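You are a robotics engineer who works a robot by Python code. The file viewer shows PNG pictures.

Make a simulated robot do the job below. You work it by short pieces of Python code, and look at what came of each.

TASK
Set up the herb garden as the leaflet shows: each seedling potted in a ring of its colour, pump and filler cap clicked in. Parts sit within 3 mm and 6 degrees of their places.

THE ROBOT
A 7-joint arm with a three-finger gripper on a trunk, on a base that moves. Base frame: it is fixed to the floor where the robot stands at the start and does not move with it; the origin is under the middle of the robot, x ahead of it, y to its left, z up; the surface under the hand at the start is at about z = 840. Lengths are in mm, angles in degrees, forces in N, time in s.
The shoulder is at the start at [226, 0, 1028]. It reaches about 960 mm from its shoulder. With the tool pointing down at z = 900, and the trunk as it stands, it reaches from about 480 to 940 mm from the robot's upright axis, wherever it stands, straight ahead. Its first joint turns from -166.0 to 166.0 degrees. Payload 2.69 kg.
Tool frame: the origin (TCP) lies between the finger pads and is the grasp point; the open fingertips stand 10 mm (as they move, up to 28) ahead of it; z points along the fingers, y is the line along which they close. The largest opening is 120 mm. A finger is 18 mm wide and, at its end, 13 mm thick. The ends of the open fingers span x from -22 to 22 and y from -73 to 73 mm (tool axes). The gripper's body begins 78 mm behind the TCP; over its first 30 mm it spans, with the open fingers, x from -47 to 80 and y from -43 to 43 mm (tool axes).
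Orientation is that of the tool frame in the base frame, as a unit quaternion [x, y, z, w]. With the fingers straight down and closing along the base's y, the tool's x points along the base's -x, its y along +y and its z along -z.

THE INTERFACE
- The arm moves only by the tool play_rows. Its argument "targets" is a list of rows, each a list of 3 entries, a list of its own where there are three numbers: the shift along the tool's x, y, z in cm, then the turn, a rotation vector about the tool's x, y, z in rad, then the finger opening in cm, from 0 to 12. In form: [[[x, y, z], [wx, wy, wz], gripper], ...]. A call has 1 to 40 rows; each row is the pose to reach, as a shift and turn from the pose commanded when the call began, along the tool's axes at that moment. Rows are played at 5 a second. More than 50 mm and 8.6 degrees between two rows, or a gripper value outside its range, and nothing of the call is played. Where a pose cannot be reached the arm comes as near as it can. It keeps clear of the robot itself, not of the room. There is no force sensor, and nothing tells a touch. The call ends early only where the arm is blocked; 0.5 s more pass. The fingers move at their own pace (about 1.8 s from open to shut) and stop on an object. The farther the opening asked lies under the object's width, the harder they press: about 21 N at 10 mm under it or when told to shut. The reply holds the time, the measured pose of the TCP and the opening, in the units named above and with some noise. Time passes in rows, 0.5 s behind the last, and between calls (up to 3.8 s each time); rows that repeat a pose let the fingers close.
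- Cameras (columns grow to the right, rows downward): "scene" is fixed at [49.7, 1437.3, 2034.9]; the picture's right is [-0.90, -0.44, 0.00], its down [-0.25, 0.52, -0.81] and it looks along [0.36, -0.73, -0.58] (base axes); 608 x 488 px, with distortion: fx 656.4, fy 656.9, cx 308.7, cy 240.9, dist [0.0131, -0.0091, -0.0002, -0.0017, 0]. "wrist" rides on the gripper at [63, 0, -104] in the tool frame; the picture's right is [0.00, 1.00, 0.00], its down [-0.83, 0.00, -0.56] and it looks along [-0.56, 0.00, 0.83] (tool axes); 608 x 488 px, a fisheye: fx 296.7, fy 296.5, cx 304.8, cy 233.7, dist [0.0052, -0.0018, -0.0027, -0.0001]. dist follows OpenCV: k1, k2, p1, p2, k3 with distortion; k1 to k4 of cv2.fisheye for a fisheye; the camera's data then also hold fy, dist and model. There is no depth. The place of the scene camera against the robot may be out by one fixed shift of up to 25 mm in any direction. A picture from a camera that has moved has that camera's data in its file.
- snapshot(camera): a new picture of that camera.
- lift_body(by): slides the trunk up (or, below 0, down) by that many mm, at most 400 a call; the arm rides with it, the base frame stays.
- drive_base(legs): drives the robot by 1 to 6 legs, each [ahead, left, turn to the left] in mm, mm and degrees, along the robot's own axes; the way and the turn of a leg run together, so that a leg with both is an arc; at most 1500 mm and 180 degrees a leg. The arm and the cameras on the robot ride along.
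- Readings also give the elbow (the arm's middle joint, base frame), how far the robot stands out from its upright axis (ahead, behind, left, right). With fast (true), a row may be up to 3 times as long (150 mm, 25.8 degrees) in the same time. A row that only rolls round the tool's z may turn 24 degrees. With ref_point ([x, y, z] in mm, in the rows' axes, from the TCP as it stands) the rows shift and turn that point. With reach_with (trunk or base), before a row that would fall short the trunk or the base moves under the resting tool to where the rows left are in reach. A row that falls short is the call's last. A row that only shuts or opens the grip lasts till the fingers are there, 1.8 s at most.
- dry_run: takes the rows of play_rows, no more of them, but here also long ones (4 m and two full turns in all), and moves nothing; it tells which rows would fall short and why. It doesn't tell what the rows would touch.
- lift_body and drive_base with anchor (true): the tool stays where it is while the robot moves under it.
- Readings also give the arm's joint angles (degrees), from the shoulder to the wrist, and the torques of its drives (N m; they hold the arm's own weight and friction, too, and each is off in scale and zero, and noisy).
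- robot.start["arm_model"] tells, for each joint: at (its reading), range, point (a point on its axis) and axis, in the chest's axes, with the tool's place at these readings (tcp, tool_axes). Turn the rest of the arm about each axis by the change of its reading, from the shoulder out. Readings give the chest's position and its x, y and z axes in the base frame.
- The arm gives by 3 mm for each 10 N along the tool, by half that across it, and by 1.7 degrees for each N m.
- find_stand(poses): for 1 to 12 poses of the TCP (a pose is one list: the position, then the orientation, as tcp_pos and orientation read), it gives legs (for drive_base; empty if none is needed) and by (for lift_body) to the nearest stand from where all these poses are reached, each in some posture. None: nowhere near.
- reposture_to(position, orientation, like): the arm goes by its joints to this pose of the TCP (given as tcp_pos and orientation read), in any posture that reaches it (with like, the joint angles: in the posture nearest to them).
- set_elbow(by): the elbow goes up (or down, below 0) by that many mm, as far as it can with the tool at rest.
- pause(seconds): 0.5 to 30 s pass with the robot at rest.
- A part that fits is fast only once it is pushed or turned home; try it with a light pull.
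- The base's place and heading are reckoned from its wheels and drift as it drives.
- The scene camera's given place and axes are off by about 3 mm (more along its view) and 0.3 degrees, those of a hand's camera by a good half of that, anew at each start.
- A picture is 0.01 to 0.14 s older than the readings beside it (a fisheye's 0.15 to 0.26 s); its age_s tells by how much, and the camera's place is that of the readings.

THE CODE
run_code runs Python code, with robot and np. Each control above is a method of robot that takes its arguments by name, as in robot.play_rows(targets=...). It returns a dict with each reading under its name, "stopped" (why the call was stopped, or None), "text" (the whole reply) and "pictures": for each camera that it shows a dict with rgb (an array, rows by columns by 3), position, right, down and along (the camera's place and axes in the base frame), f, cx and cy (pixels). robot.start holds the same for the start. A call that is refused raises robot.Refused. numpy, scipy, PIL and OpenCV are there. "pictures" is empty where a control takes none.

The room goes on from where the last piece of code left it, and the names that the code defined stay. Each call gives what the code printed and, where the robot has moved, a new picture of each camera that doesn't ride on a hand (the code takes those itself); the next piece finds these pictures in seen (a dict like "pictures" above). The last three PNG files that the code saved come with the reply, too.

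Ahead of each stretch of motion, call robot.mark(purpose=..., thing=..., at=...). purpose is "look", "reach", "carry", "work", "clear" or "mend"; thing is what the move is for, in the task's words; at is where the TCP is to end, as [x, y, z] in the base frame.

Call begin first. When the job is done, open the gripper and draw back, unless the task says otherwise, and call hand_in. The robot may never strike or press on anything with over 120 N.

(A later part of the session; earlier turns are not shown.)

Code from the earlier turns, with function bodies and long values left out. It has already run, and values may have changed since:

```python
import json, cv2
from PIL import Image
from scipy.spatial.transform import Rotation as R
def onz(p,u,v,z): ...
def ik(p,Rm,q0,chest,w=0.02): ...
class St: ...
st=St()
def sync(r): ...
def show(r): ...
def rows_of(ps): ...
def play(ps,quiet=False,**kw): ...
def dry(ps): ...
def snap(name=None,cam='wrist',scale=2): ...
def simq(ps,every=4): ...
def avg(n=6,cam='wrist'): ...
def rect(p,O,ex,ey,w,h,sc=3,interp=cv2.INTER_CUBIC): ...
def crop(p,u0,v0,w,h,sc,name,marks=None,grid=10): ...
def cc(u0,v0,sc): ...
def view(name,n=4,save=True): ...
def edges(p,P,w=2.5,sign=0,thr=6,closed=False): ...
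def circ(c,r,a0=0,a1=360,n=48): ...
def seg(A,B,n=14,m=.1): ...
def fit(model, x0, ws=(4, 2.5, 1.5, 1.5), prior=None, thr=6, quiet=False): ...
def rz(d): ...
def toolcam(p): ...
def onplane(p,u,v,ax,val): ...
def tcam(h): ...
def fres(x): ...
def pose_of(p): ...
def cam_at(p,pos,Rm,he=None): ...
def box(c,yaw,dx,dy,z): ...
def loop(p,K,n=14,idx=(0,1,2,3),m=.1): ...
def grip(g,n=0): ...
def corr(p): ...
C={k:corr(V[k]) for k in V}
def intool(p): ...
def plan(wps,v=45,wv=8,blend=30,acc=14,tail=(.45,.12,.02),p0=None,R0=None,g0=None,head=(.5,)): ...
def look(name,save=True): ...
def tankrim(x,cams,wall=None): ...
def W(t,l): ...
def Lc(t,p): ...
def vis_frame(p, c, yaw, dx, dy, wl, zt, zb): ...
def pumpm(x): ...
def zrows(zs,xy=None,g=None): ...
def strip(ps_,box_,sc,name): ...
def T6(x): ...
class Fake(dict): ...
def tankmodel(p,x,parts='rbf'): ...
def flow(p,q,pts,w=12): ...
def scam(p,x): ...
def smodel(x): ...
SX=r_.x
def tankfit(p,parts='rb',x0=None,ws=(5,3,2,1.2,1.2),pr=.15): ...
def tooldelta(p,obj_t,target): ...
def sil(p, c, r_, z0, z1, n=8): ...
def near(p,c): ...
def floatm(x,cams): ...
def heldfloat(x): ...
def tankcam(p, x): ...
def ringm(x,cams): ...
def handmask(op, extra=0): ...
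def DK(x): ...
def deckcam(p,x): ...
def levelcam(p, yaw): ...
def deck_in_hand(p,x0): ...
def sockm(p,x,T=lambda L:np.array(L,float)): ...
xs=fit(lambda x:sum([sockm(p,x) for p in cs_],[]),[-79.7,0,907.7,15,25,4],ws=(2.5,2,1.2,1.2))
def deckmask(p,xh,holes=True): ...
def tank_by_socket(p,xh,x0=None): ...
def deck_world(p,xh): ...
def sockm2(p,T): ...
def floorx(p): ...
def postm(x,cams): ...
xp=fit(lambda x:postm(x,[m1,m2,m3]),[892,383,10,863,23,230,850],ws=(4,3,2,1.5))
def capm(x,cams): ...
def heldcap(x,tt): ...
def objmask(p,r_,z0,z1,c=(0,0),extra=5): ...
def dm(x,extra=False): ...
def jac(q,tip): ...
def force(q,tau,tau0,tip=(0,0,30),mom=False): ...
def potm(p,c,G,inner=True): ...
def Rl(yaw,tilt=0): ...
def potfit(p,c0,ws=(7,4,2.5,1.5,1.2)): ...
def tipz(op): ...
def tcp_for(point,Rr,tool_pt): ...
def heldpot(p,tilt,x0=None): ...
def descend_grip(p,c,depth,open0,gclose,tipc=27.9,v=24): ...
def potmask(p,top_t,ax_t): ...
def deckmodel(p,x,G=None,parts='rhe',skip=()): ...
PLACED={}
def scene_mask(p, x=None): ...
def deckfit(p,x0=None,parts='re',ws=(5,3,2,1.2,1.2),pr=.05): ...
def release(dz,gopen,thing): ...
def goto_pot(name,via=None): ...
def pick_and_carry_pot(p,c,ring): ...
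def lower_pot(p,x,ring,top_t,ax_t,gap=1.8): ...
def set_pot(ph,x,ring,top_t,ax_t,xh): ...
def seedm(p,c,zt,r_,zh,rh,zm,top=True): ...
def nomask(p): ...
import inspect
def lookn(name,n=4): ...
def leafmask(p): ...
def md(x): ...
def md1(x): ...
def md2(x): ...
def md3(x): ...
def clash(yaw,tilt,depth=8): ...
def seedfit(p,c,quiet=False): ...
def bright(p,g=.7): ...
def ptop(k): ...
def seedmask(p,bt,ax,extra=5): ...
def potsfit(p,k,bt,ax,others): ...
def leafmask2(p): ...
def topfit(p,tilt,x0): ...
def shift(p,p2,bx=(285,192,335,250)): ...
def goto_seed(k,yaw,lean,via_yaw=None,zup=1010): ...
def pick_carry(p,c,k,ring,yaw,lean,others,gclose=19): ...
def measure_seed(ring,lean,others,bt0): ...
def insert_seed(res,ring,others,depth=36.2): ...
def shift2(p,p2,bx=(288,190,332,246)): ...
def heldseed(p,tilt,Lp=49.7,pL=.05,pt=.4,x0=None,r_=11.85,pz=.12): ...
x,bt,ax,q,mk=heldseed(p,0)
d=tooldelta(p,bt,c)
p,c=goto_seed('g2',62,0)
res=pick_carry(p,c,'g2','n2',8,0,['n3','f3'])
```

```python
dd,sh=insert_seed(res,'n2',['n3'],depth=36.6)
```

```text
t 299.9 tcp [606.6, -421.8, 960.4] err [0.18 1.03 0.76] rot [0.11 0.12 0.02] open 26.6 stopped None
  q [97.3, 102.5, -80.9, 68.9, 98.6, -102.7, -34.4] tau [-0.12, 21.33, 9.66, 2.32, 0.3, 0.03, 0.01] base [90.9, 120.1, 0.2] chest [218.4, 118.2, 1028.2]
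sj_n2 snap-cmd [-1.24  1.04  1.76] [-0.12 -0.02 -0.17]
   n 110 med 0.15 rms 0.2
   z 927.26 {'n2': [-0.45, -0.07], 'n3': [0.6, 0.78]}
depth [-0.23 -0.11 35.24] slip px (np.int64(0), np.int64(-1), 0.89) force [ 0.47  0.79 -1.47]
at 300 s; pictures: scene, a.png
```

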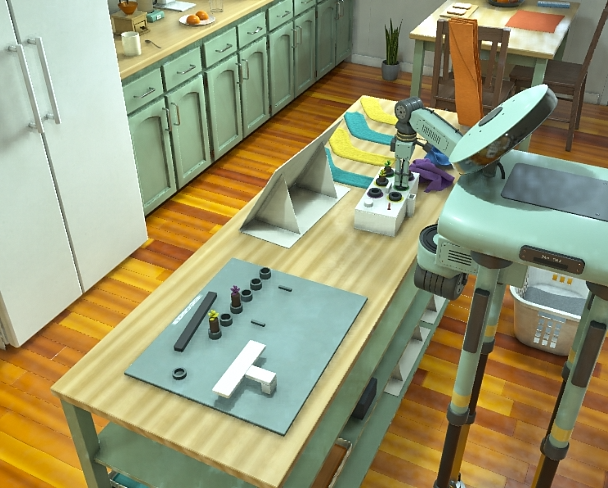

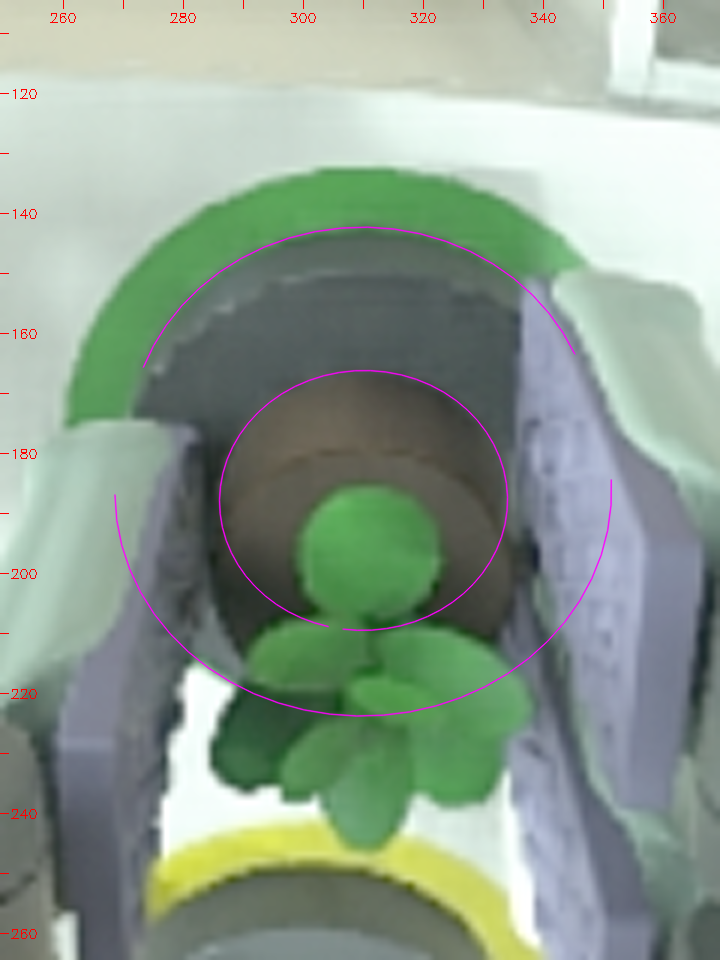

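```python
release(0,42,'green seedling'); PLACED['n2']='seed'
p,c=goto_seed('p2',62,0)
```

```text
every row is in reach
t 305.8 tcp [820.5, 292.1, 973.3] err [-1.    0.78 -0.8 ] rot [-0.14 -0.22 -0.15] open 41.6 stopped None
  q [28.4, 110.3, -83.6, 89.8, 110.1, -96.1, 1.7] tau [1.17, 18.36, 11.23, 0.45, 0.1, 0.04, -0.01] base [90.9, 120.1, 0.2] chest [219.1, 117.6, 1029.1]
s_p2 snap-cmd [-1.53  0.66 -0.44] [-0.2  -0.29 -0.13]
   n 63 med 0.25 rms 0.48
[821.65 291.89 903.97] [0.15 0.57] [  1.54   0.   -49.09]
at 306 s; pictures: scene, a.png
```

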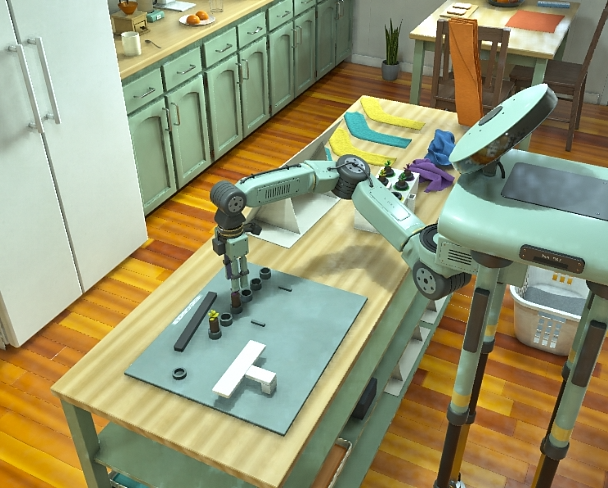

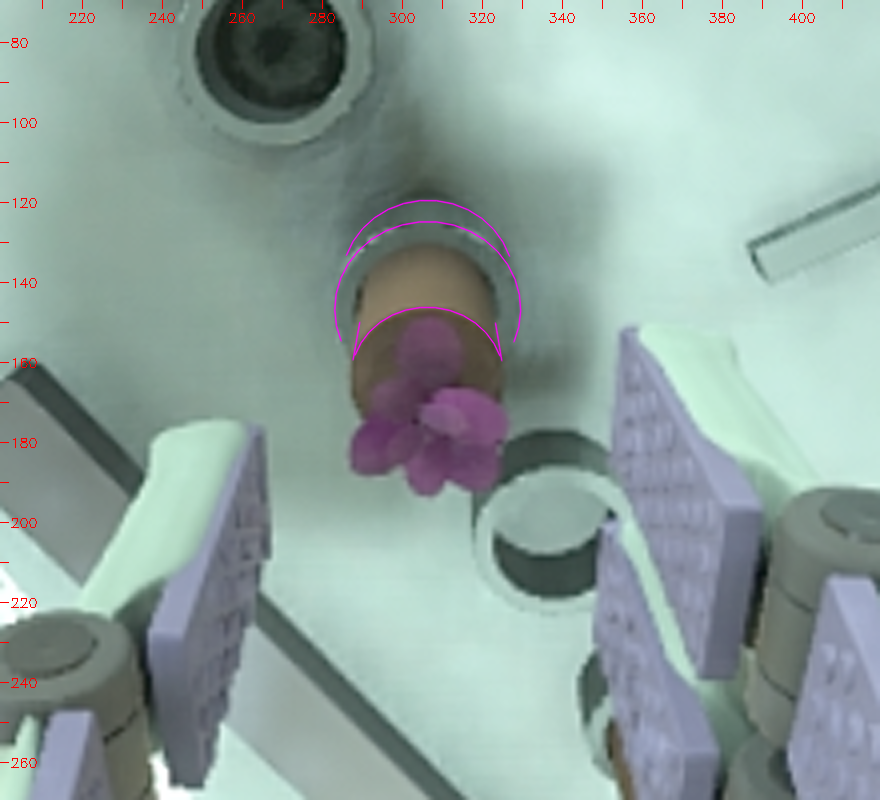

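```python
res=pick_carry(p,c,'p2','f3',4,0,['n3','n2'])
```

```text
t 308.6 tcp [821.8, 291.5, 924.3] err [-1.24  0.18 -0.71] rot [-0.14 -0.22 -0.15] open 27.1 stopped None
  q [28.7, 107.1, -86.9, 92.4, 106.9, -92.3, 2.5] tau [0.55, 18.5, 11.29, 0.53, 0.08, -0.03, 0.02] base [90.9, 120.1, 0.2] chest [218.3, 118.1, 1027.4]
every row is in reach
t 313.5 tcp [668.4, -340.0, 1010.4] err [-0.14  1.19  0.45] rot [-0.11 -0.12  0.13] open 26.8 stopped None
  q [92.1, 107.1, -78.2, 75.0, 103.9, -105.2, -17.7] tau [0.35, 20.16, 10.47, 1.18, 0.05, -0.02, -0.03] base [90.9, 120.1, 0.2] chest [219.4, 118.3, 1029.6]
sl_f3 snap-cmd [-0.86  0.91  0.44] [-0.17 -0.    0.17]
   n 79 med 0.2 rms 0.35
held [ -0.53   0.47 -19.66   1.32   0.08  49.69] [ 0.6   1.62 69.34] [ 0.   0.  69.6]
   n 176 med 0.11 rms 0.29
   z 928.7 {'f3': [0.91, -1.06], 'n3': [1.06, -0.46], 'n2': [0.11, -0.43]}
delta [  2.49  -3.33 -12.35]
at 314 s; pictures: scene, a.png
```

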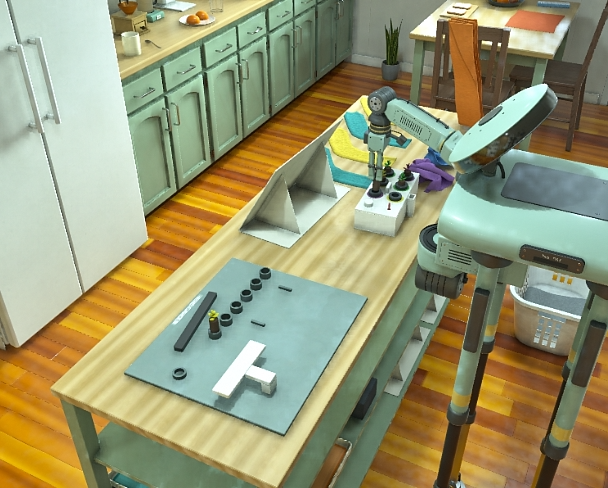

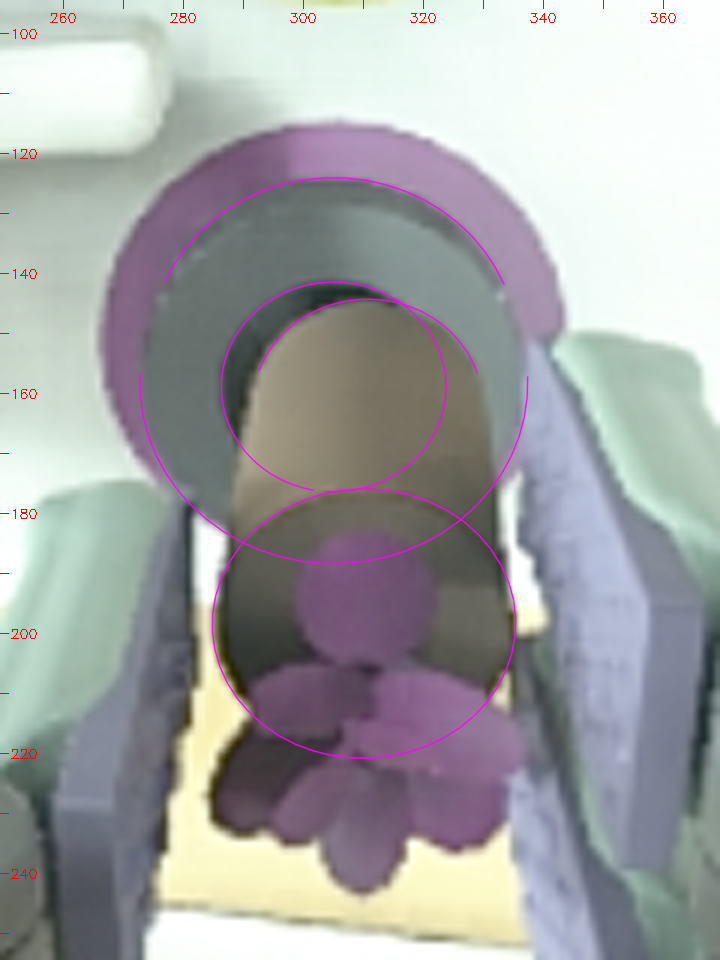

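```python
def insert_seed(res,ring,others,depth=36.4):
    p,bt,ax,c,d=res; tau0=np.array(st.r['joint torques'])
    aw=st.R.apply(ax); rv=np.cross(aw,[0,0,1]); Rn=R.from_rotvec(rv)*st.R if np.degrees(np.linalg.norm(rv))>.6 else st.R
    P0=st.p+st.R.apply(bt)+d; T0=P0-Rn.apply(bt); h=-d[2]
    zs=[h-1.2,h-3.5,7.,4.5,1.5,-1.5,-5,-10,-17,-24,-30,-34,-depth+.3,-depth,-depth,-depth]
    r=play([(T0+[0,0,z],Rn,st.g) for z in zs])
    p2=look('sj_'+ring,save=False)
    c2,mk2=potsfit(p2,ring,bt,ax,others); dd=tooldelta(p2,bt,c2); sh=shift2(p,p2)
    print('depth',dd,'slip px',sh,'force',force(r['joint angles'],r['joint torques'],tau0))
    crop(bright(p2,.6),250,105,120,160,6,'a',marks=mk2); return dd,sh
dd,sh=insert_seed(res,'f3',['n3','n2'])
```

```text
t 316.8 tcp [671.1, -341.5, 961.8] err [0.28 1.43 0.58] rot [0.05 0.13 0.24] open 26.8 stopped None
  q [93.4, 103.4, -80.8, 79.7, 100.5, -100.9, -15.9] tau [0.23, 20.08, 10.57, 1.72, 0.17, 0.06, -0.01] base [90.9, 120.1, 0.2] chest [219.3, 118.4, 1029.8]
sj_f3 snap-cmd [-0.67  1.9  -0.42] [0.02 0.2  0.16]
   n 150 med 0.09 rms 0.3
   z 928.34 {'f3': [-0.08, 0.4], 'n3': [0.92, 1.88], 'n2': [-0.09, 1.89]}
depth [-0.95  0.23 36.9 ] slip px (np.int64(0), np.int64(0), 0.76) force [ 0.37  0.46 -0.22]
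at 317 s; pictures: scene, a.png
```

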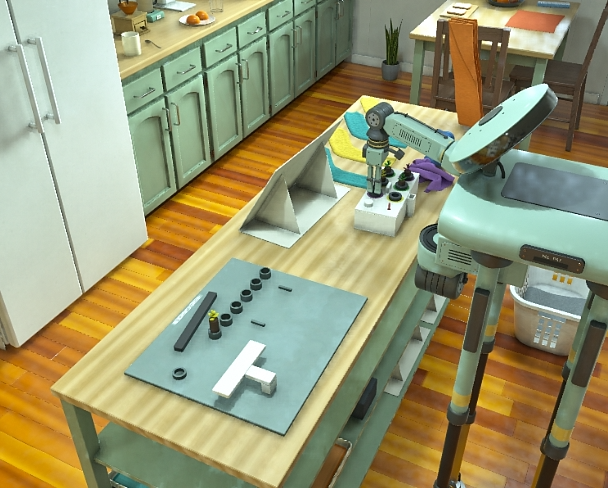

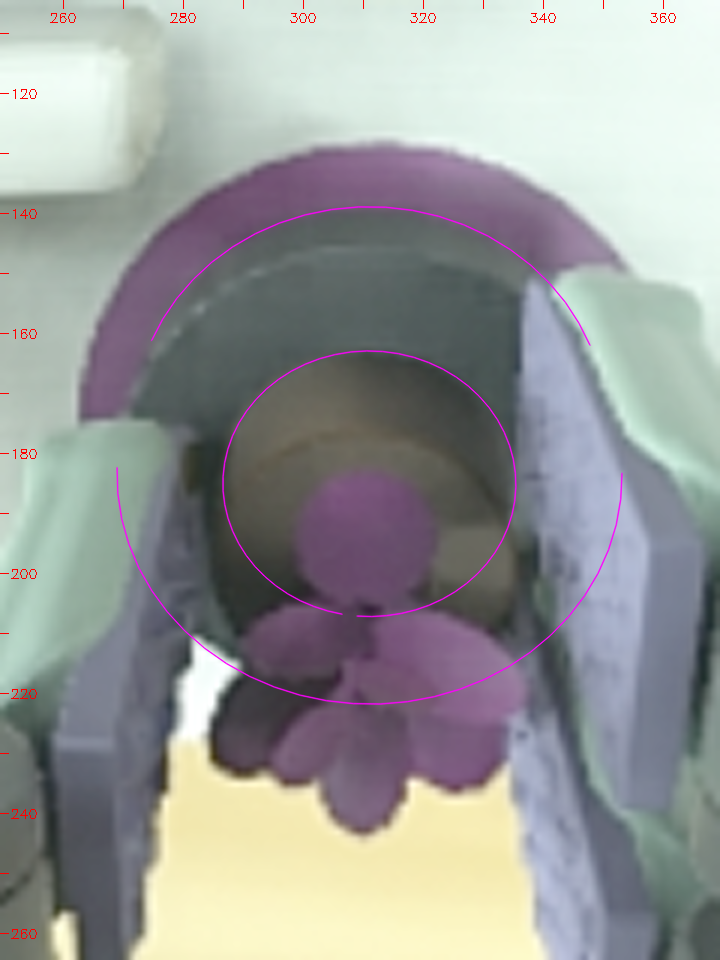

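```python
release(0,42,'purple seedling'); PLACED['f3']='seed'
p,c=goto_seed('y2',62,0)
Image.fromarray(cv2.resize(p['rgb'],None,fx=2,fy=2,interpolation=cv2.INTER_CUBIC)).save('v.png')
```

```text
every row is in reach
t 322.9 tcp [821.2, 401.3, 972.6] err [ 1.44  0.28 -1.5 ] rot [-0.16  0.04 -0.25] open 41.7 stopped None
  q [11.6, 110.2, -87.2, 77.9, 109.3, -96.7, 6.2] tau [0.92, 20.5, 10.98, 0.75, 0.07, 0.04, 0.03] base [90.9, 120.1, 0.2] chest [219.4, 118.4, 1029.5]
s_y2 snap-cmd [ 0.78  0.17 -0.06] [-0.18 -0.03 -0.39]
   n 62 med 0.28 rms 0.5
[819.53 401.7  904.91] [-0.22  0.69] [ -1.02   0.61 -48.53]
at 323 s; pictures: scene, a.png, v.png
```

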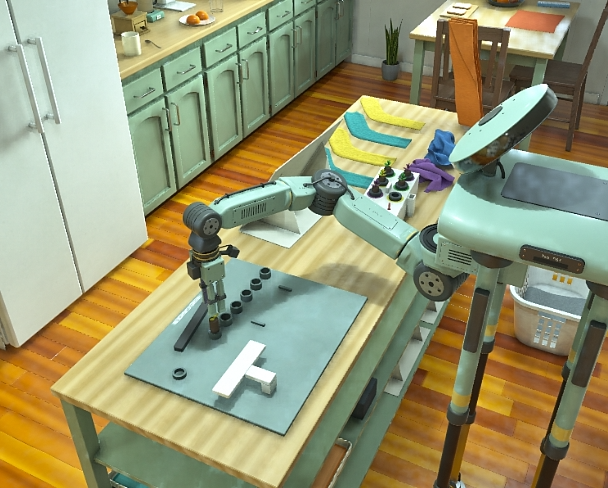

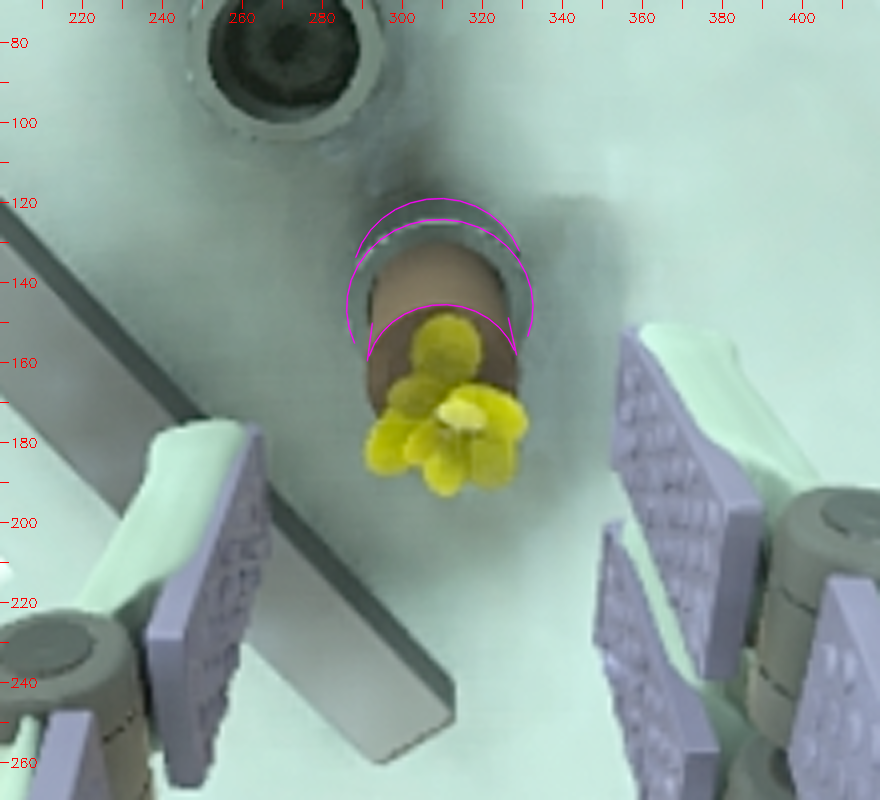

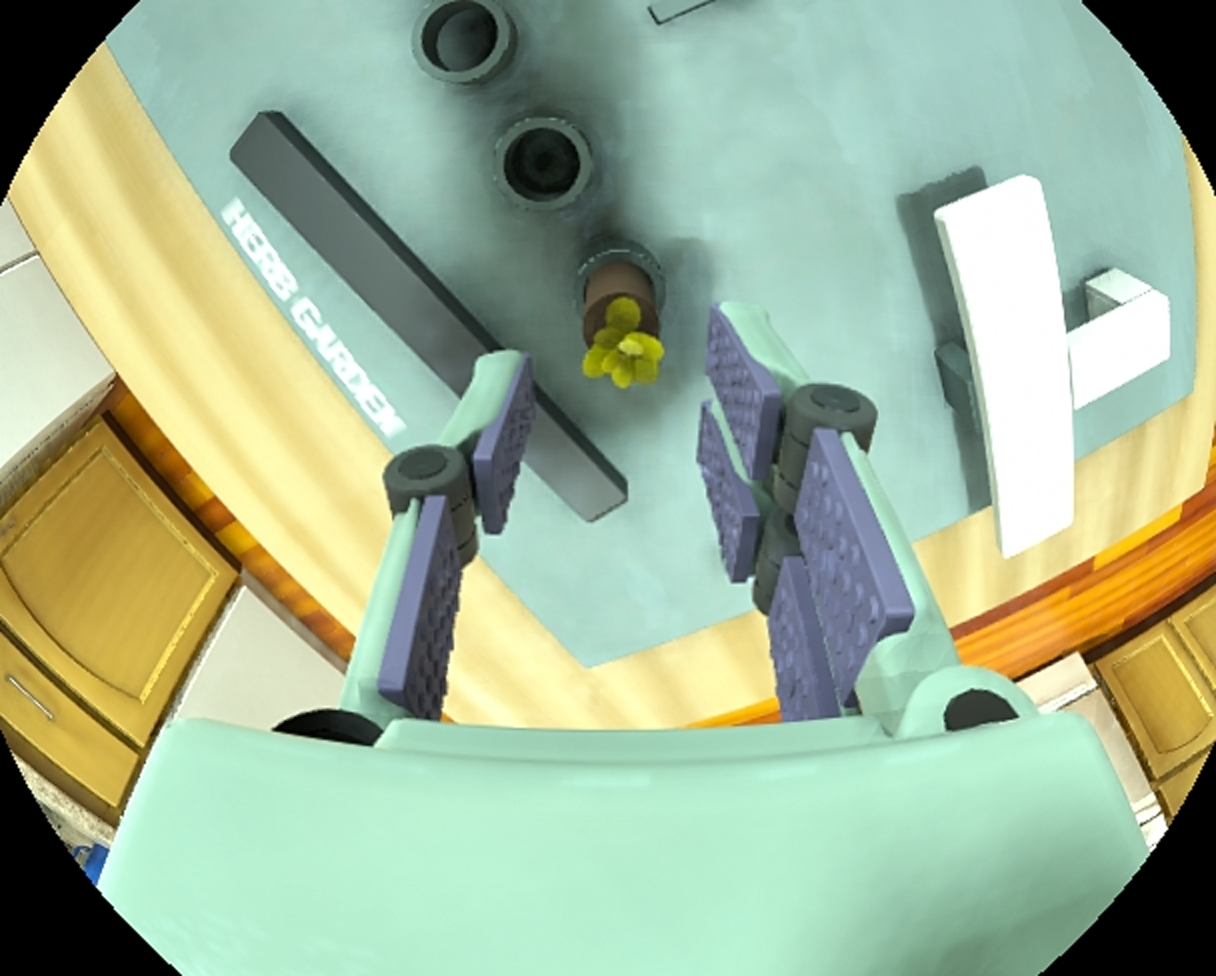

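```python
res=pick_carry(p,c,'y2','n3',4,0,['n2'])
```

```text
t 325.4 tcp [818.5, 401.2, 924.2] err [-0.24 -0.42 -1.37] rot [-0.2  -0.12 -0.15] open 26.7 stopped None
  q [12.5, 107.2, -90.0, 81.7, 106.9, -92.6, 7.6] tau [0.56, 20.43, 11.06, 0.63, 0.1, 0.02, 0.0] base [90.9, 120.1, 0.2] chest [218.6, 118.5, 1028.1]
every row is in reach
t 330.9 tcp [601.5, -344.9, 1010.2] err [0.77 1.33 0.29] rot [-0.11 -0.12 -0.33] open 26.7 stopped None
  q [102.8, 106.8, -75.9, 83.7, 105.7, -105.1, -18.7] tau [0.68, 19.4, 10.87, 1.35, 0.07, 0.04, 0.04] base [90.9, 120.1, 0.2] chest [219.0, 118.1, 1029.2]
sl_n3 snap-cmd [0.19 1.36 0.68] [-0.07 -0.   -0.25]
   n 72 med 0.19 rms 0.32
held [  1.05   0.42 -19.72   0.26  -0.44  49.69] [-1.43  0.64 69.41] [ 0.   0.  69.6]
   n 88 med 0.1 rms 0.16
   z 928.18 {'n3': [0.92, 1.4], 'n2': [-0.04, 1.2]}
delta [ -0.65  -0.62 -13.  ]
at 331 s; pictures: scene, a.png
```

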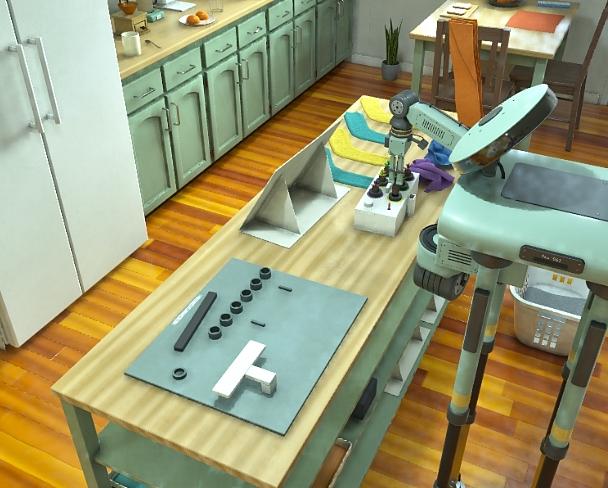

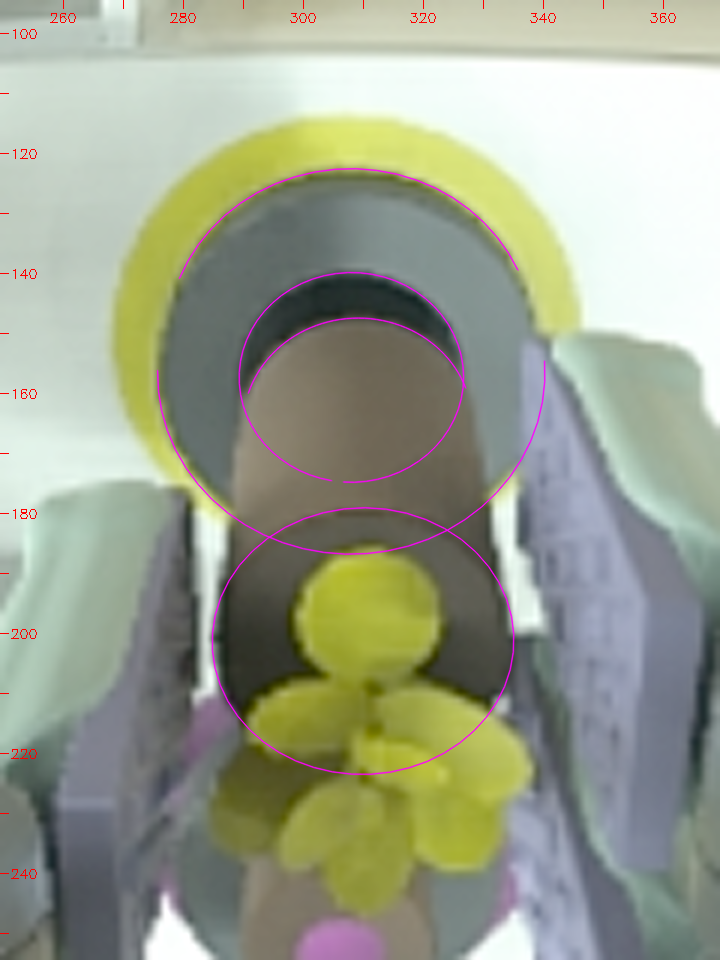

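```python
dd,sh=insert_seed(res,'n3',['n2'])
Image.fromarray(cv2.resize(C['sj_n3']['rgb'],None,fx=2,fy=2,interpolation=cv2.INTER_CUBIC)).save('v.png')
```

```text
t 334.2 tcp [600.6, -345.6, 960.3] err [ 0.52  1.25 -0.21] rot [-0.11 -0.23 -0.33] open 26.7 stopped None
  q [104.2, 102.9, -78.6, 88.0, 102.7, -101.4, -17.5] tau [0.69, 18.85, 10.9, 1.36, 0.14, -0.11, 0.0] base [90.9, 120.1, 0.2] chest [219.0, 118.1, 1029.4]
sj_n3 snap-cmd [-1.17 -0.04 -0.16] [-0.15 -0.06 -0.24]
   n 56 med 0.13 rms 0.29
   z 927.84 {'n3': [-0.93, 0.31], 'n2': [-1.4, 0.12]}
depth [-0.57  0.41 36.9 ] slip px (np.int64(0), np.int64(0), 0.97) force [-0.45  0.4  -0.19]
at 334 s; pictures: scene, a.png, v.png
```

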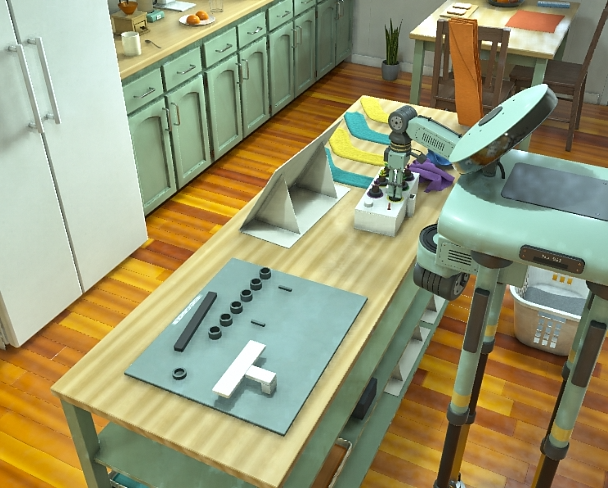

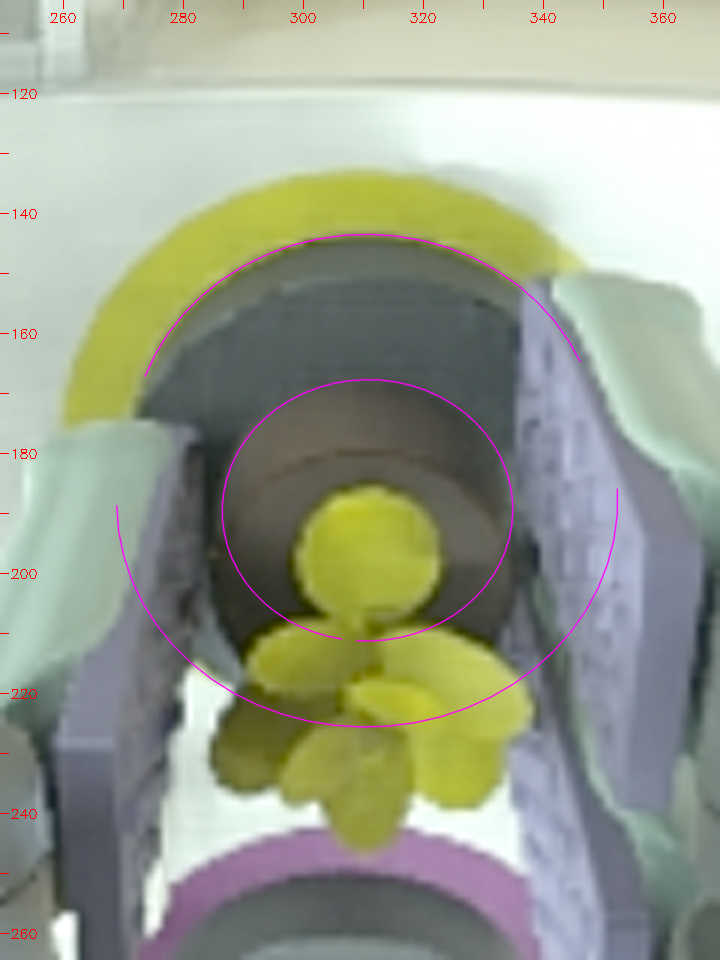

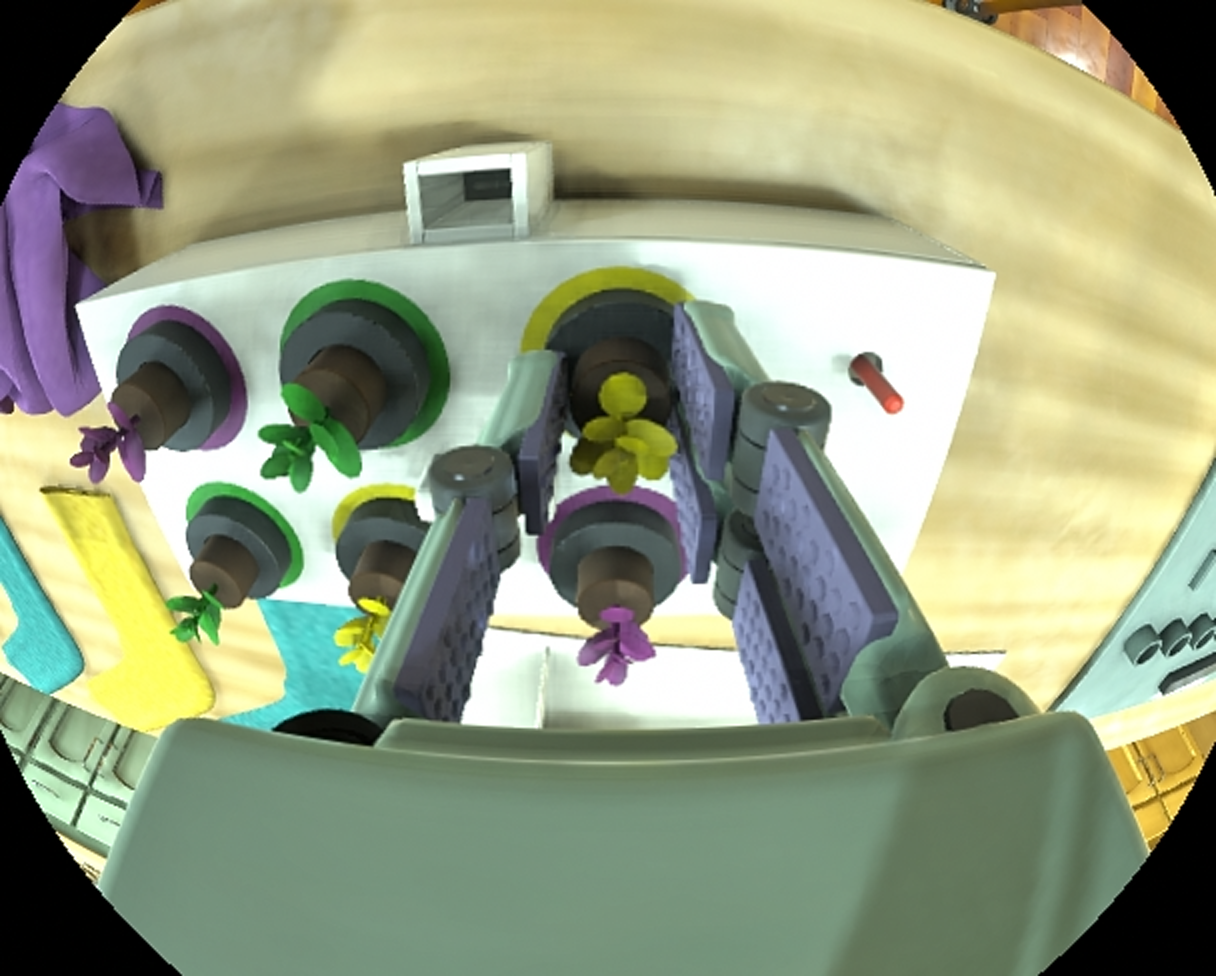

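```python
print(xs,xp)
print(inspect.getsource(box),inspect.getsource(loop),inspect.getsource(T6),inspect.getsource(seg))
SK={}
for k in ['sl_n3','sj_n3','sl_n2','sj_n2']:
    p=dict(C[k]); p.pop('mask',None)
    x=fit(lambda x:sockm(p,xs,T6([x[0],x[1],x[2],x[3],0,0])),[637.5,-383.5,4.25,0],ws=(4,2.5,1.5,1.2),thr=3,prior=[9,9,.3,2]); SK[k]=x
    print(k,x,T6([*x,0,0])(np.array([[xs[0],xs[1],xs[2]]])))
p=C['sj_n3']; x=SK['sj_n3']; T=T6([*x,0,0])
mk=[m[1] for m in sockm(p,xs,T)]
for z in (848,853,858):
    K=T(np.array(box(xs[:2],0,xs[3],xs[4],z))); mk.append(seg(K[0],K[1],5,0)); mk.append(seg(K[1],K[2],5,0))
crop(p,195,60,95,70,12,'a',marks=mk)
crop(p,195,60,95,70,12,'b')
crop(C['sj_n2'],335,60,95,70,12,'c')
```

```text
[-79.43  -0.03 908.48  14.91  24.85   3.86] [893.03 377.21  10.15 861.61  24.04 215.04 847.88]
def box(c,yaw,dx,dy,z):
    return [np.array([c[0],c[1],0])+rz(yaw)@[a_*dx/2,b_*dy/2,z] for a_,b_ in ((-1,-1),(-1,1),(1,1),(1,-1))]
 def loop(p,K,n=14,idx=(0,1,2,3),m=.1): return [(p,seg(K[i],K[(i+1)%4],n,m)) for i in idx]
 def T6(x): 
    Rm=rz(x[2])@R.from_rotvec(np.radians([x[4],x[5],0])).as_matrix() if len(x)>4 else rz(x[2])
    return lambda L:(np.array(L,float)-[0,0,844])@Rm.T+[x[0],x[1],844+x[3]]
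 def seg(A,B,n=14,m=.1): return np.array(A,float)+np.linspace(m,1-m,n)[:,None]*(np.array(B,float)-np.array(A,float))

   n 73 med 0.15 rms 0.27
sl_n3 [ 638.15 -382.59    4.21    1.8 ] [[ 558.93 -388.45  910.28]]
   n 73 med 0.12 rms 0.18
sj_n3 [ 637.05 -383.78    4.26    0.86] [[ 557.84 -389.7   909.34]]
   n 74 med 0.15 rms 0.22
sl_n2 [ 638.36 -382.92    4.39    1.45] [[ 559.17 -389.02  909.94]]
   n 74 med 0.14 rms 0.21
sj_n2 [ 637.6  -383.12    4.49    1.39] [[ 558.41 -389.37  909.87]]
at 334 s; pictures: a.png, b.png, c.png
```

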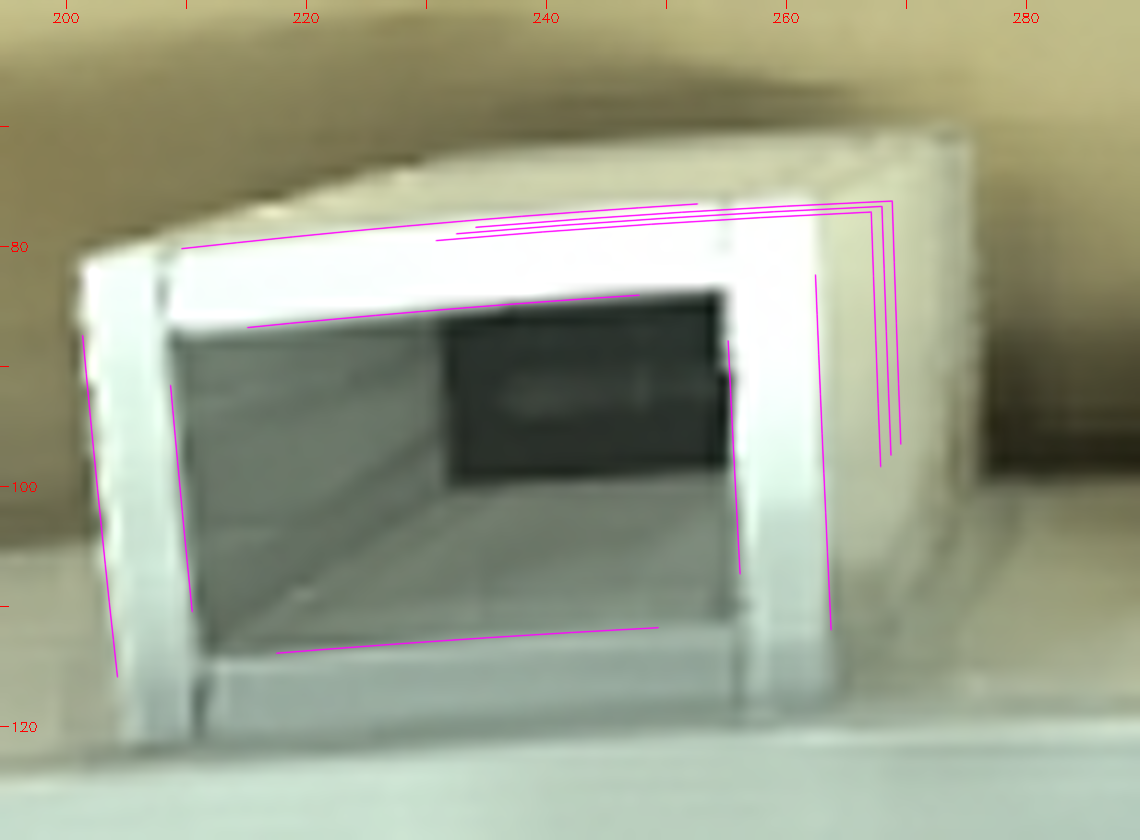

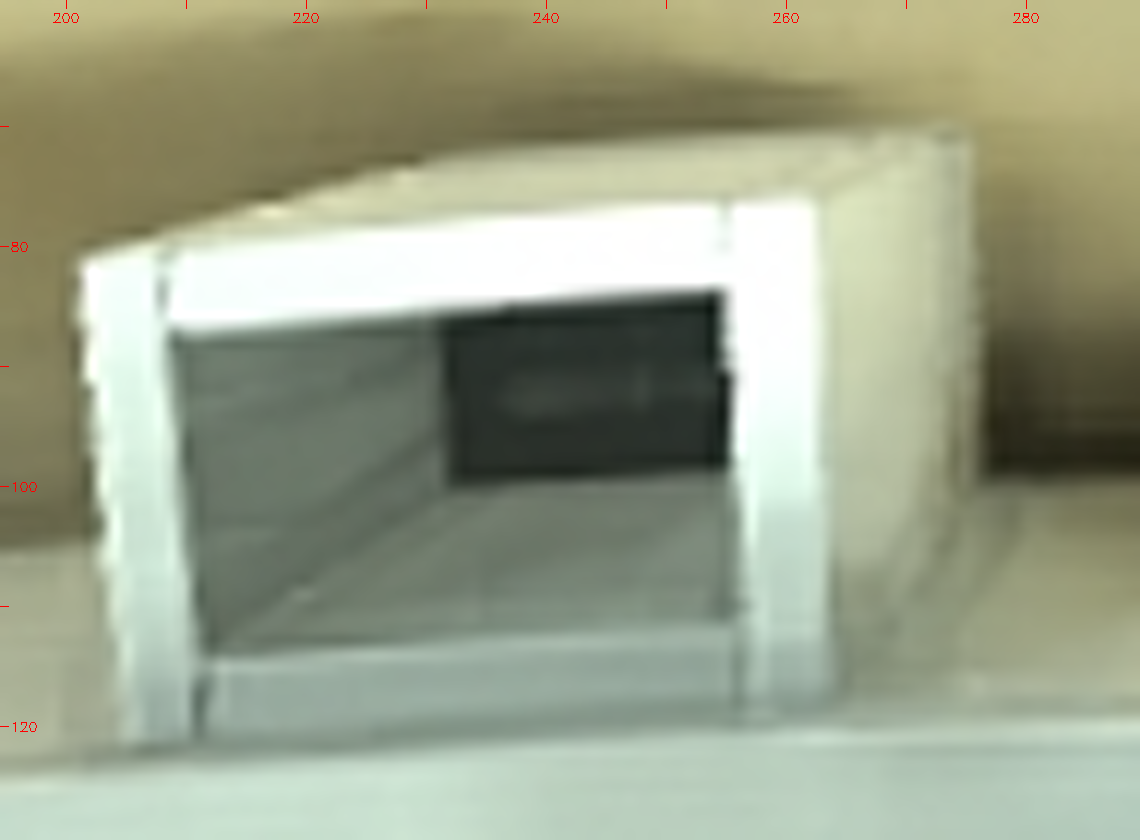

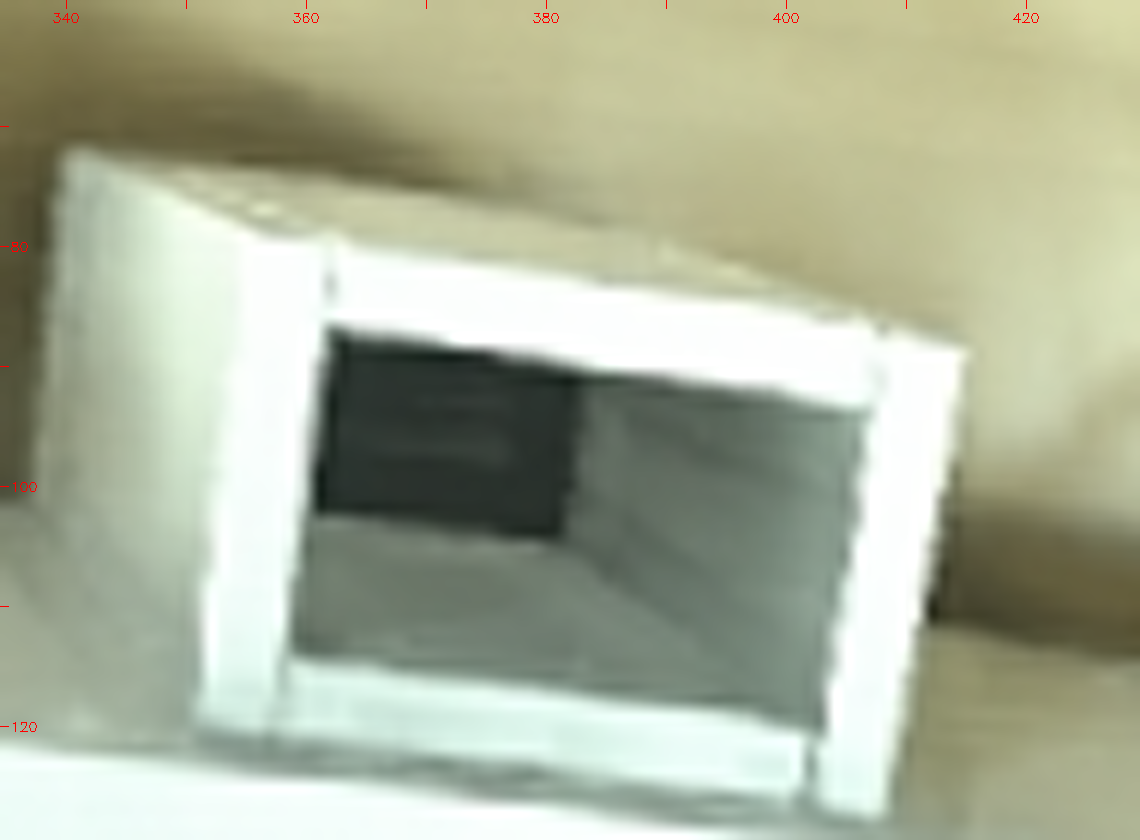

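```python
for k,idx in (('sj_n3',(2,3)),('sj_n2',(1,2)),('sl_n3',(2,3)),('sl_n2',(1,2))):
    p=dict(C[k]); p.pop('mask',None); T=T6([*SK[k],0,0])
    def md(x):
        K=T(np.array(box(xs[:2],0,xs[3],xs[4],x[0]))); o=[]
        if idx==(2,3): o=[(p,K[3]+np.linspace(.1,.5,8)[:,None]*(K[2]-K[3])),(p,K[3]+np.linspace(.1,.5,8)[:,None]*(K[0]-K[3]))]
        else: o=[(p,K[2]+np.linspace(.1,.5,8)[:,None]*(K[3]-K[2])),(p,K[2]+np.linspace(.1,.5,8)[:,None]*(K[1]-K[2]))]
        return o
    z=fit(md,[852],ws=(3,2,1.5),thr=3); print(k,z,xs[2]-z)
p=C['s_y2']; crop(bright(p),105,45,70,60,12,'a'); crop(bright(p),260,210,70,60,12,'b')
crop(bright(C['s_g1']),435,175,175,60,7,'c')
```

```text
n 16 med 0.19 rms 0.23
sj_n3 [858.64] [49.84]
   n 16 med 0.13 rms 0.22
sj_n2 [858.62] [49.86]
   n 16 med 0.15 rms 0.18
sl_n3 [858.27] [50.21]
   n 16 med 0.09 rms 0.12
sl_n2 [857.96] [50.52]
at 334 s; pictures: a.png, b.png, c.png
```

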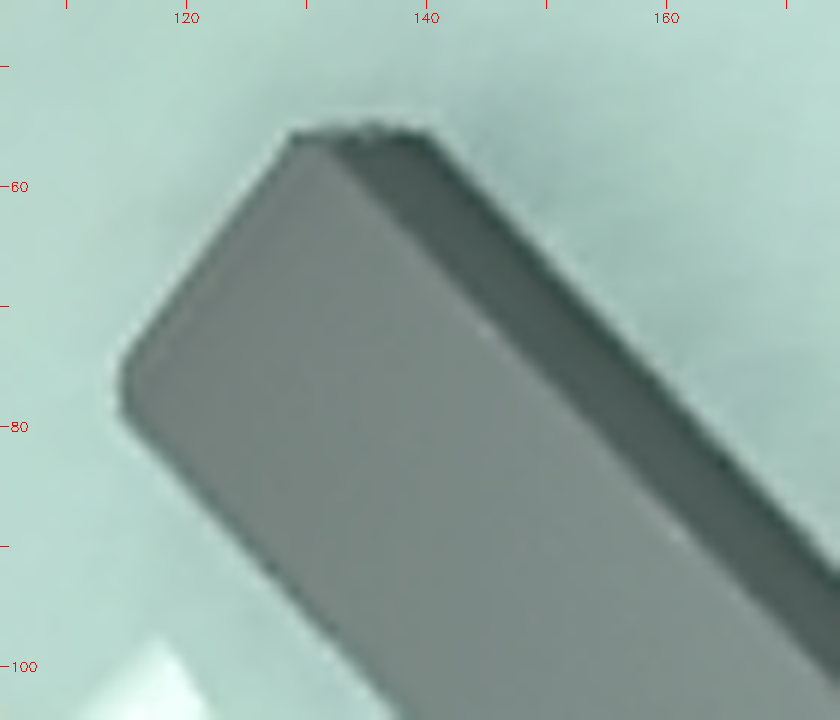

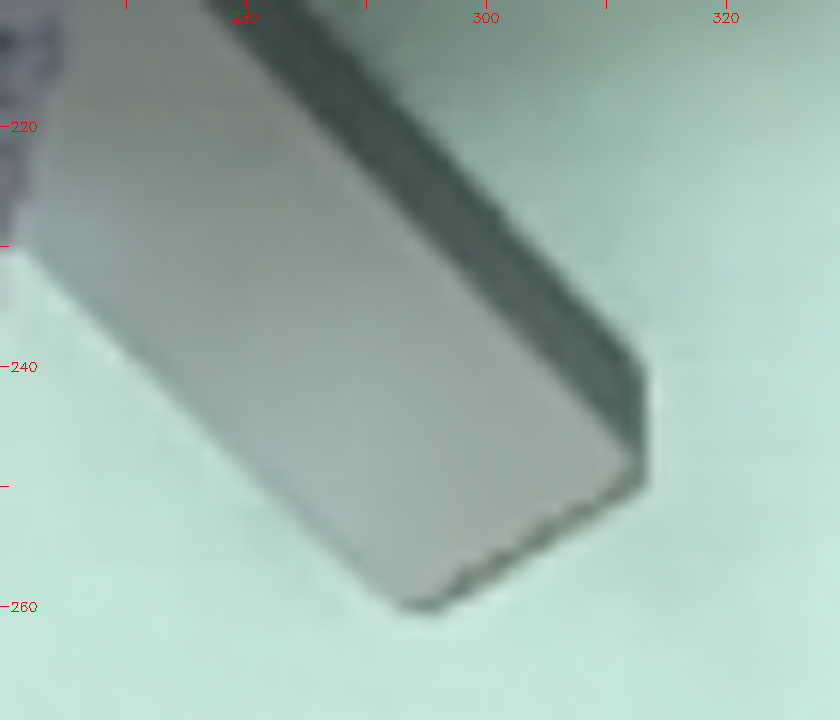

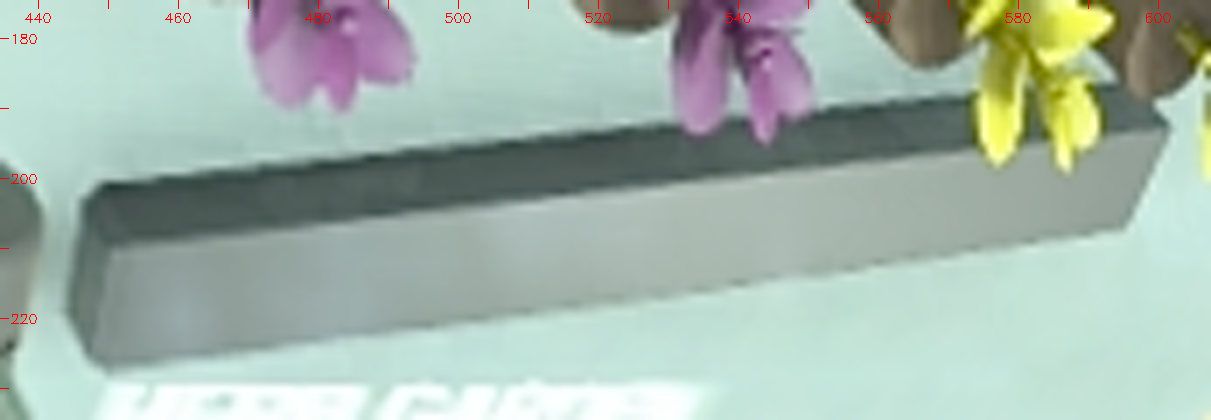

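```python
p=dict(C['s_y2']); p['mask']=handmask(p['open'],0)
for nm,uv in dict(a=(114.5,78.5),b=(131.5,56.5),c=(312.5,247.5),d=(292.5,259.5)).items(): print(nm,onz(p,*uv,862.5))
for nm,uv in dict(a=(114.7,75),b=(129,55.5),c=(313.3,250),d=(296,260.5)).items(): print('end',nm,onz(p,*uv,860.5))
def pm(p,x):
    # x: cx,cy,yaw,ztop,width,Lfull,height,chamfer len,chamfer
    K=box(x[:2],x[2],x[4],x[5]-2*x[7],x[3]); Kb=box(x[:2],x[2],x[4],x[5]-2*x[7],x[3]-x[6]); Ke=box(x[:2],x[2],x[4]-2*x[8],x[5],x[3]-x[8])
    return loop(p,K,n=30,idx=(0,2),m=.03)+loop(p,Kb,n=30,idx=(0,),m=.03)+loop(p,Ke,n=8,idx=(1,3),m=.15)
x=fit(lambda x:pm(p,x),[893,379,10.15,863,24,220,14,3,2],ws=(5,3,2,1.2),thr=3,prior=[9,9,3,9,.01,9,1,.01,.01]); print(x); xP=x
crop(bright(p),105,45,220,230,4,'a',marks=[m[1] for m in pm(p,x)])
for k in ['s_y1','s_p2','s_g1']:
    q=dict(C[k]); q['mask']=handmask(q['open'],0)|leafmask(q)
    print(k,fit(lambda x:pm(q,x),xP,ws=(3,2,1.2),thr=3,prior=[9,9,3,9,.01,9,1,.01,.01]))
sc=scam(avg(8,'scene'),SX); crop(sc,165,280,60,80,12,'b',marks=[m[1] for m in pm(sc,xP)])
```

```text
a [923.4  270.72 862.5 ]
b [900.15 266.86 862.5 ]
c [861.15 487.24 862.5 ]
d [883.95 490.88 862.5 ]
end a [922.7  267.82 860.5 ]
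end b [902.52 263.91 860.5 ]
end c [862.45 491.45 860.5 ]
end d [882.48 494.83 860.5 ]
   n 89 med 0.05 rms 0.1
[893.   375.08  10.   862.91  24.   221.71  13.91   3.     2.  ]
   n 85 med 0.06 rms 0.1
s_y1 [892.6  375.88   9.95 863.13  24.   221.2   13.94   3.     2.  ]
   n 82 med 0.06 rms 0.13
s_p2 [893.19 375.24  10.05 862.68  24.   221.78  14.     3.     2.  ]
   n 93 med 0.09 rms 0.2
s_g1 [892.99 388.46   9.92 858.94  24.   225.87  14.19   3.     2.  ]
at 334 s; pictures: a.png, b.png
```

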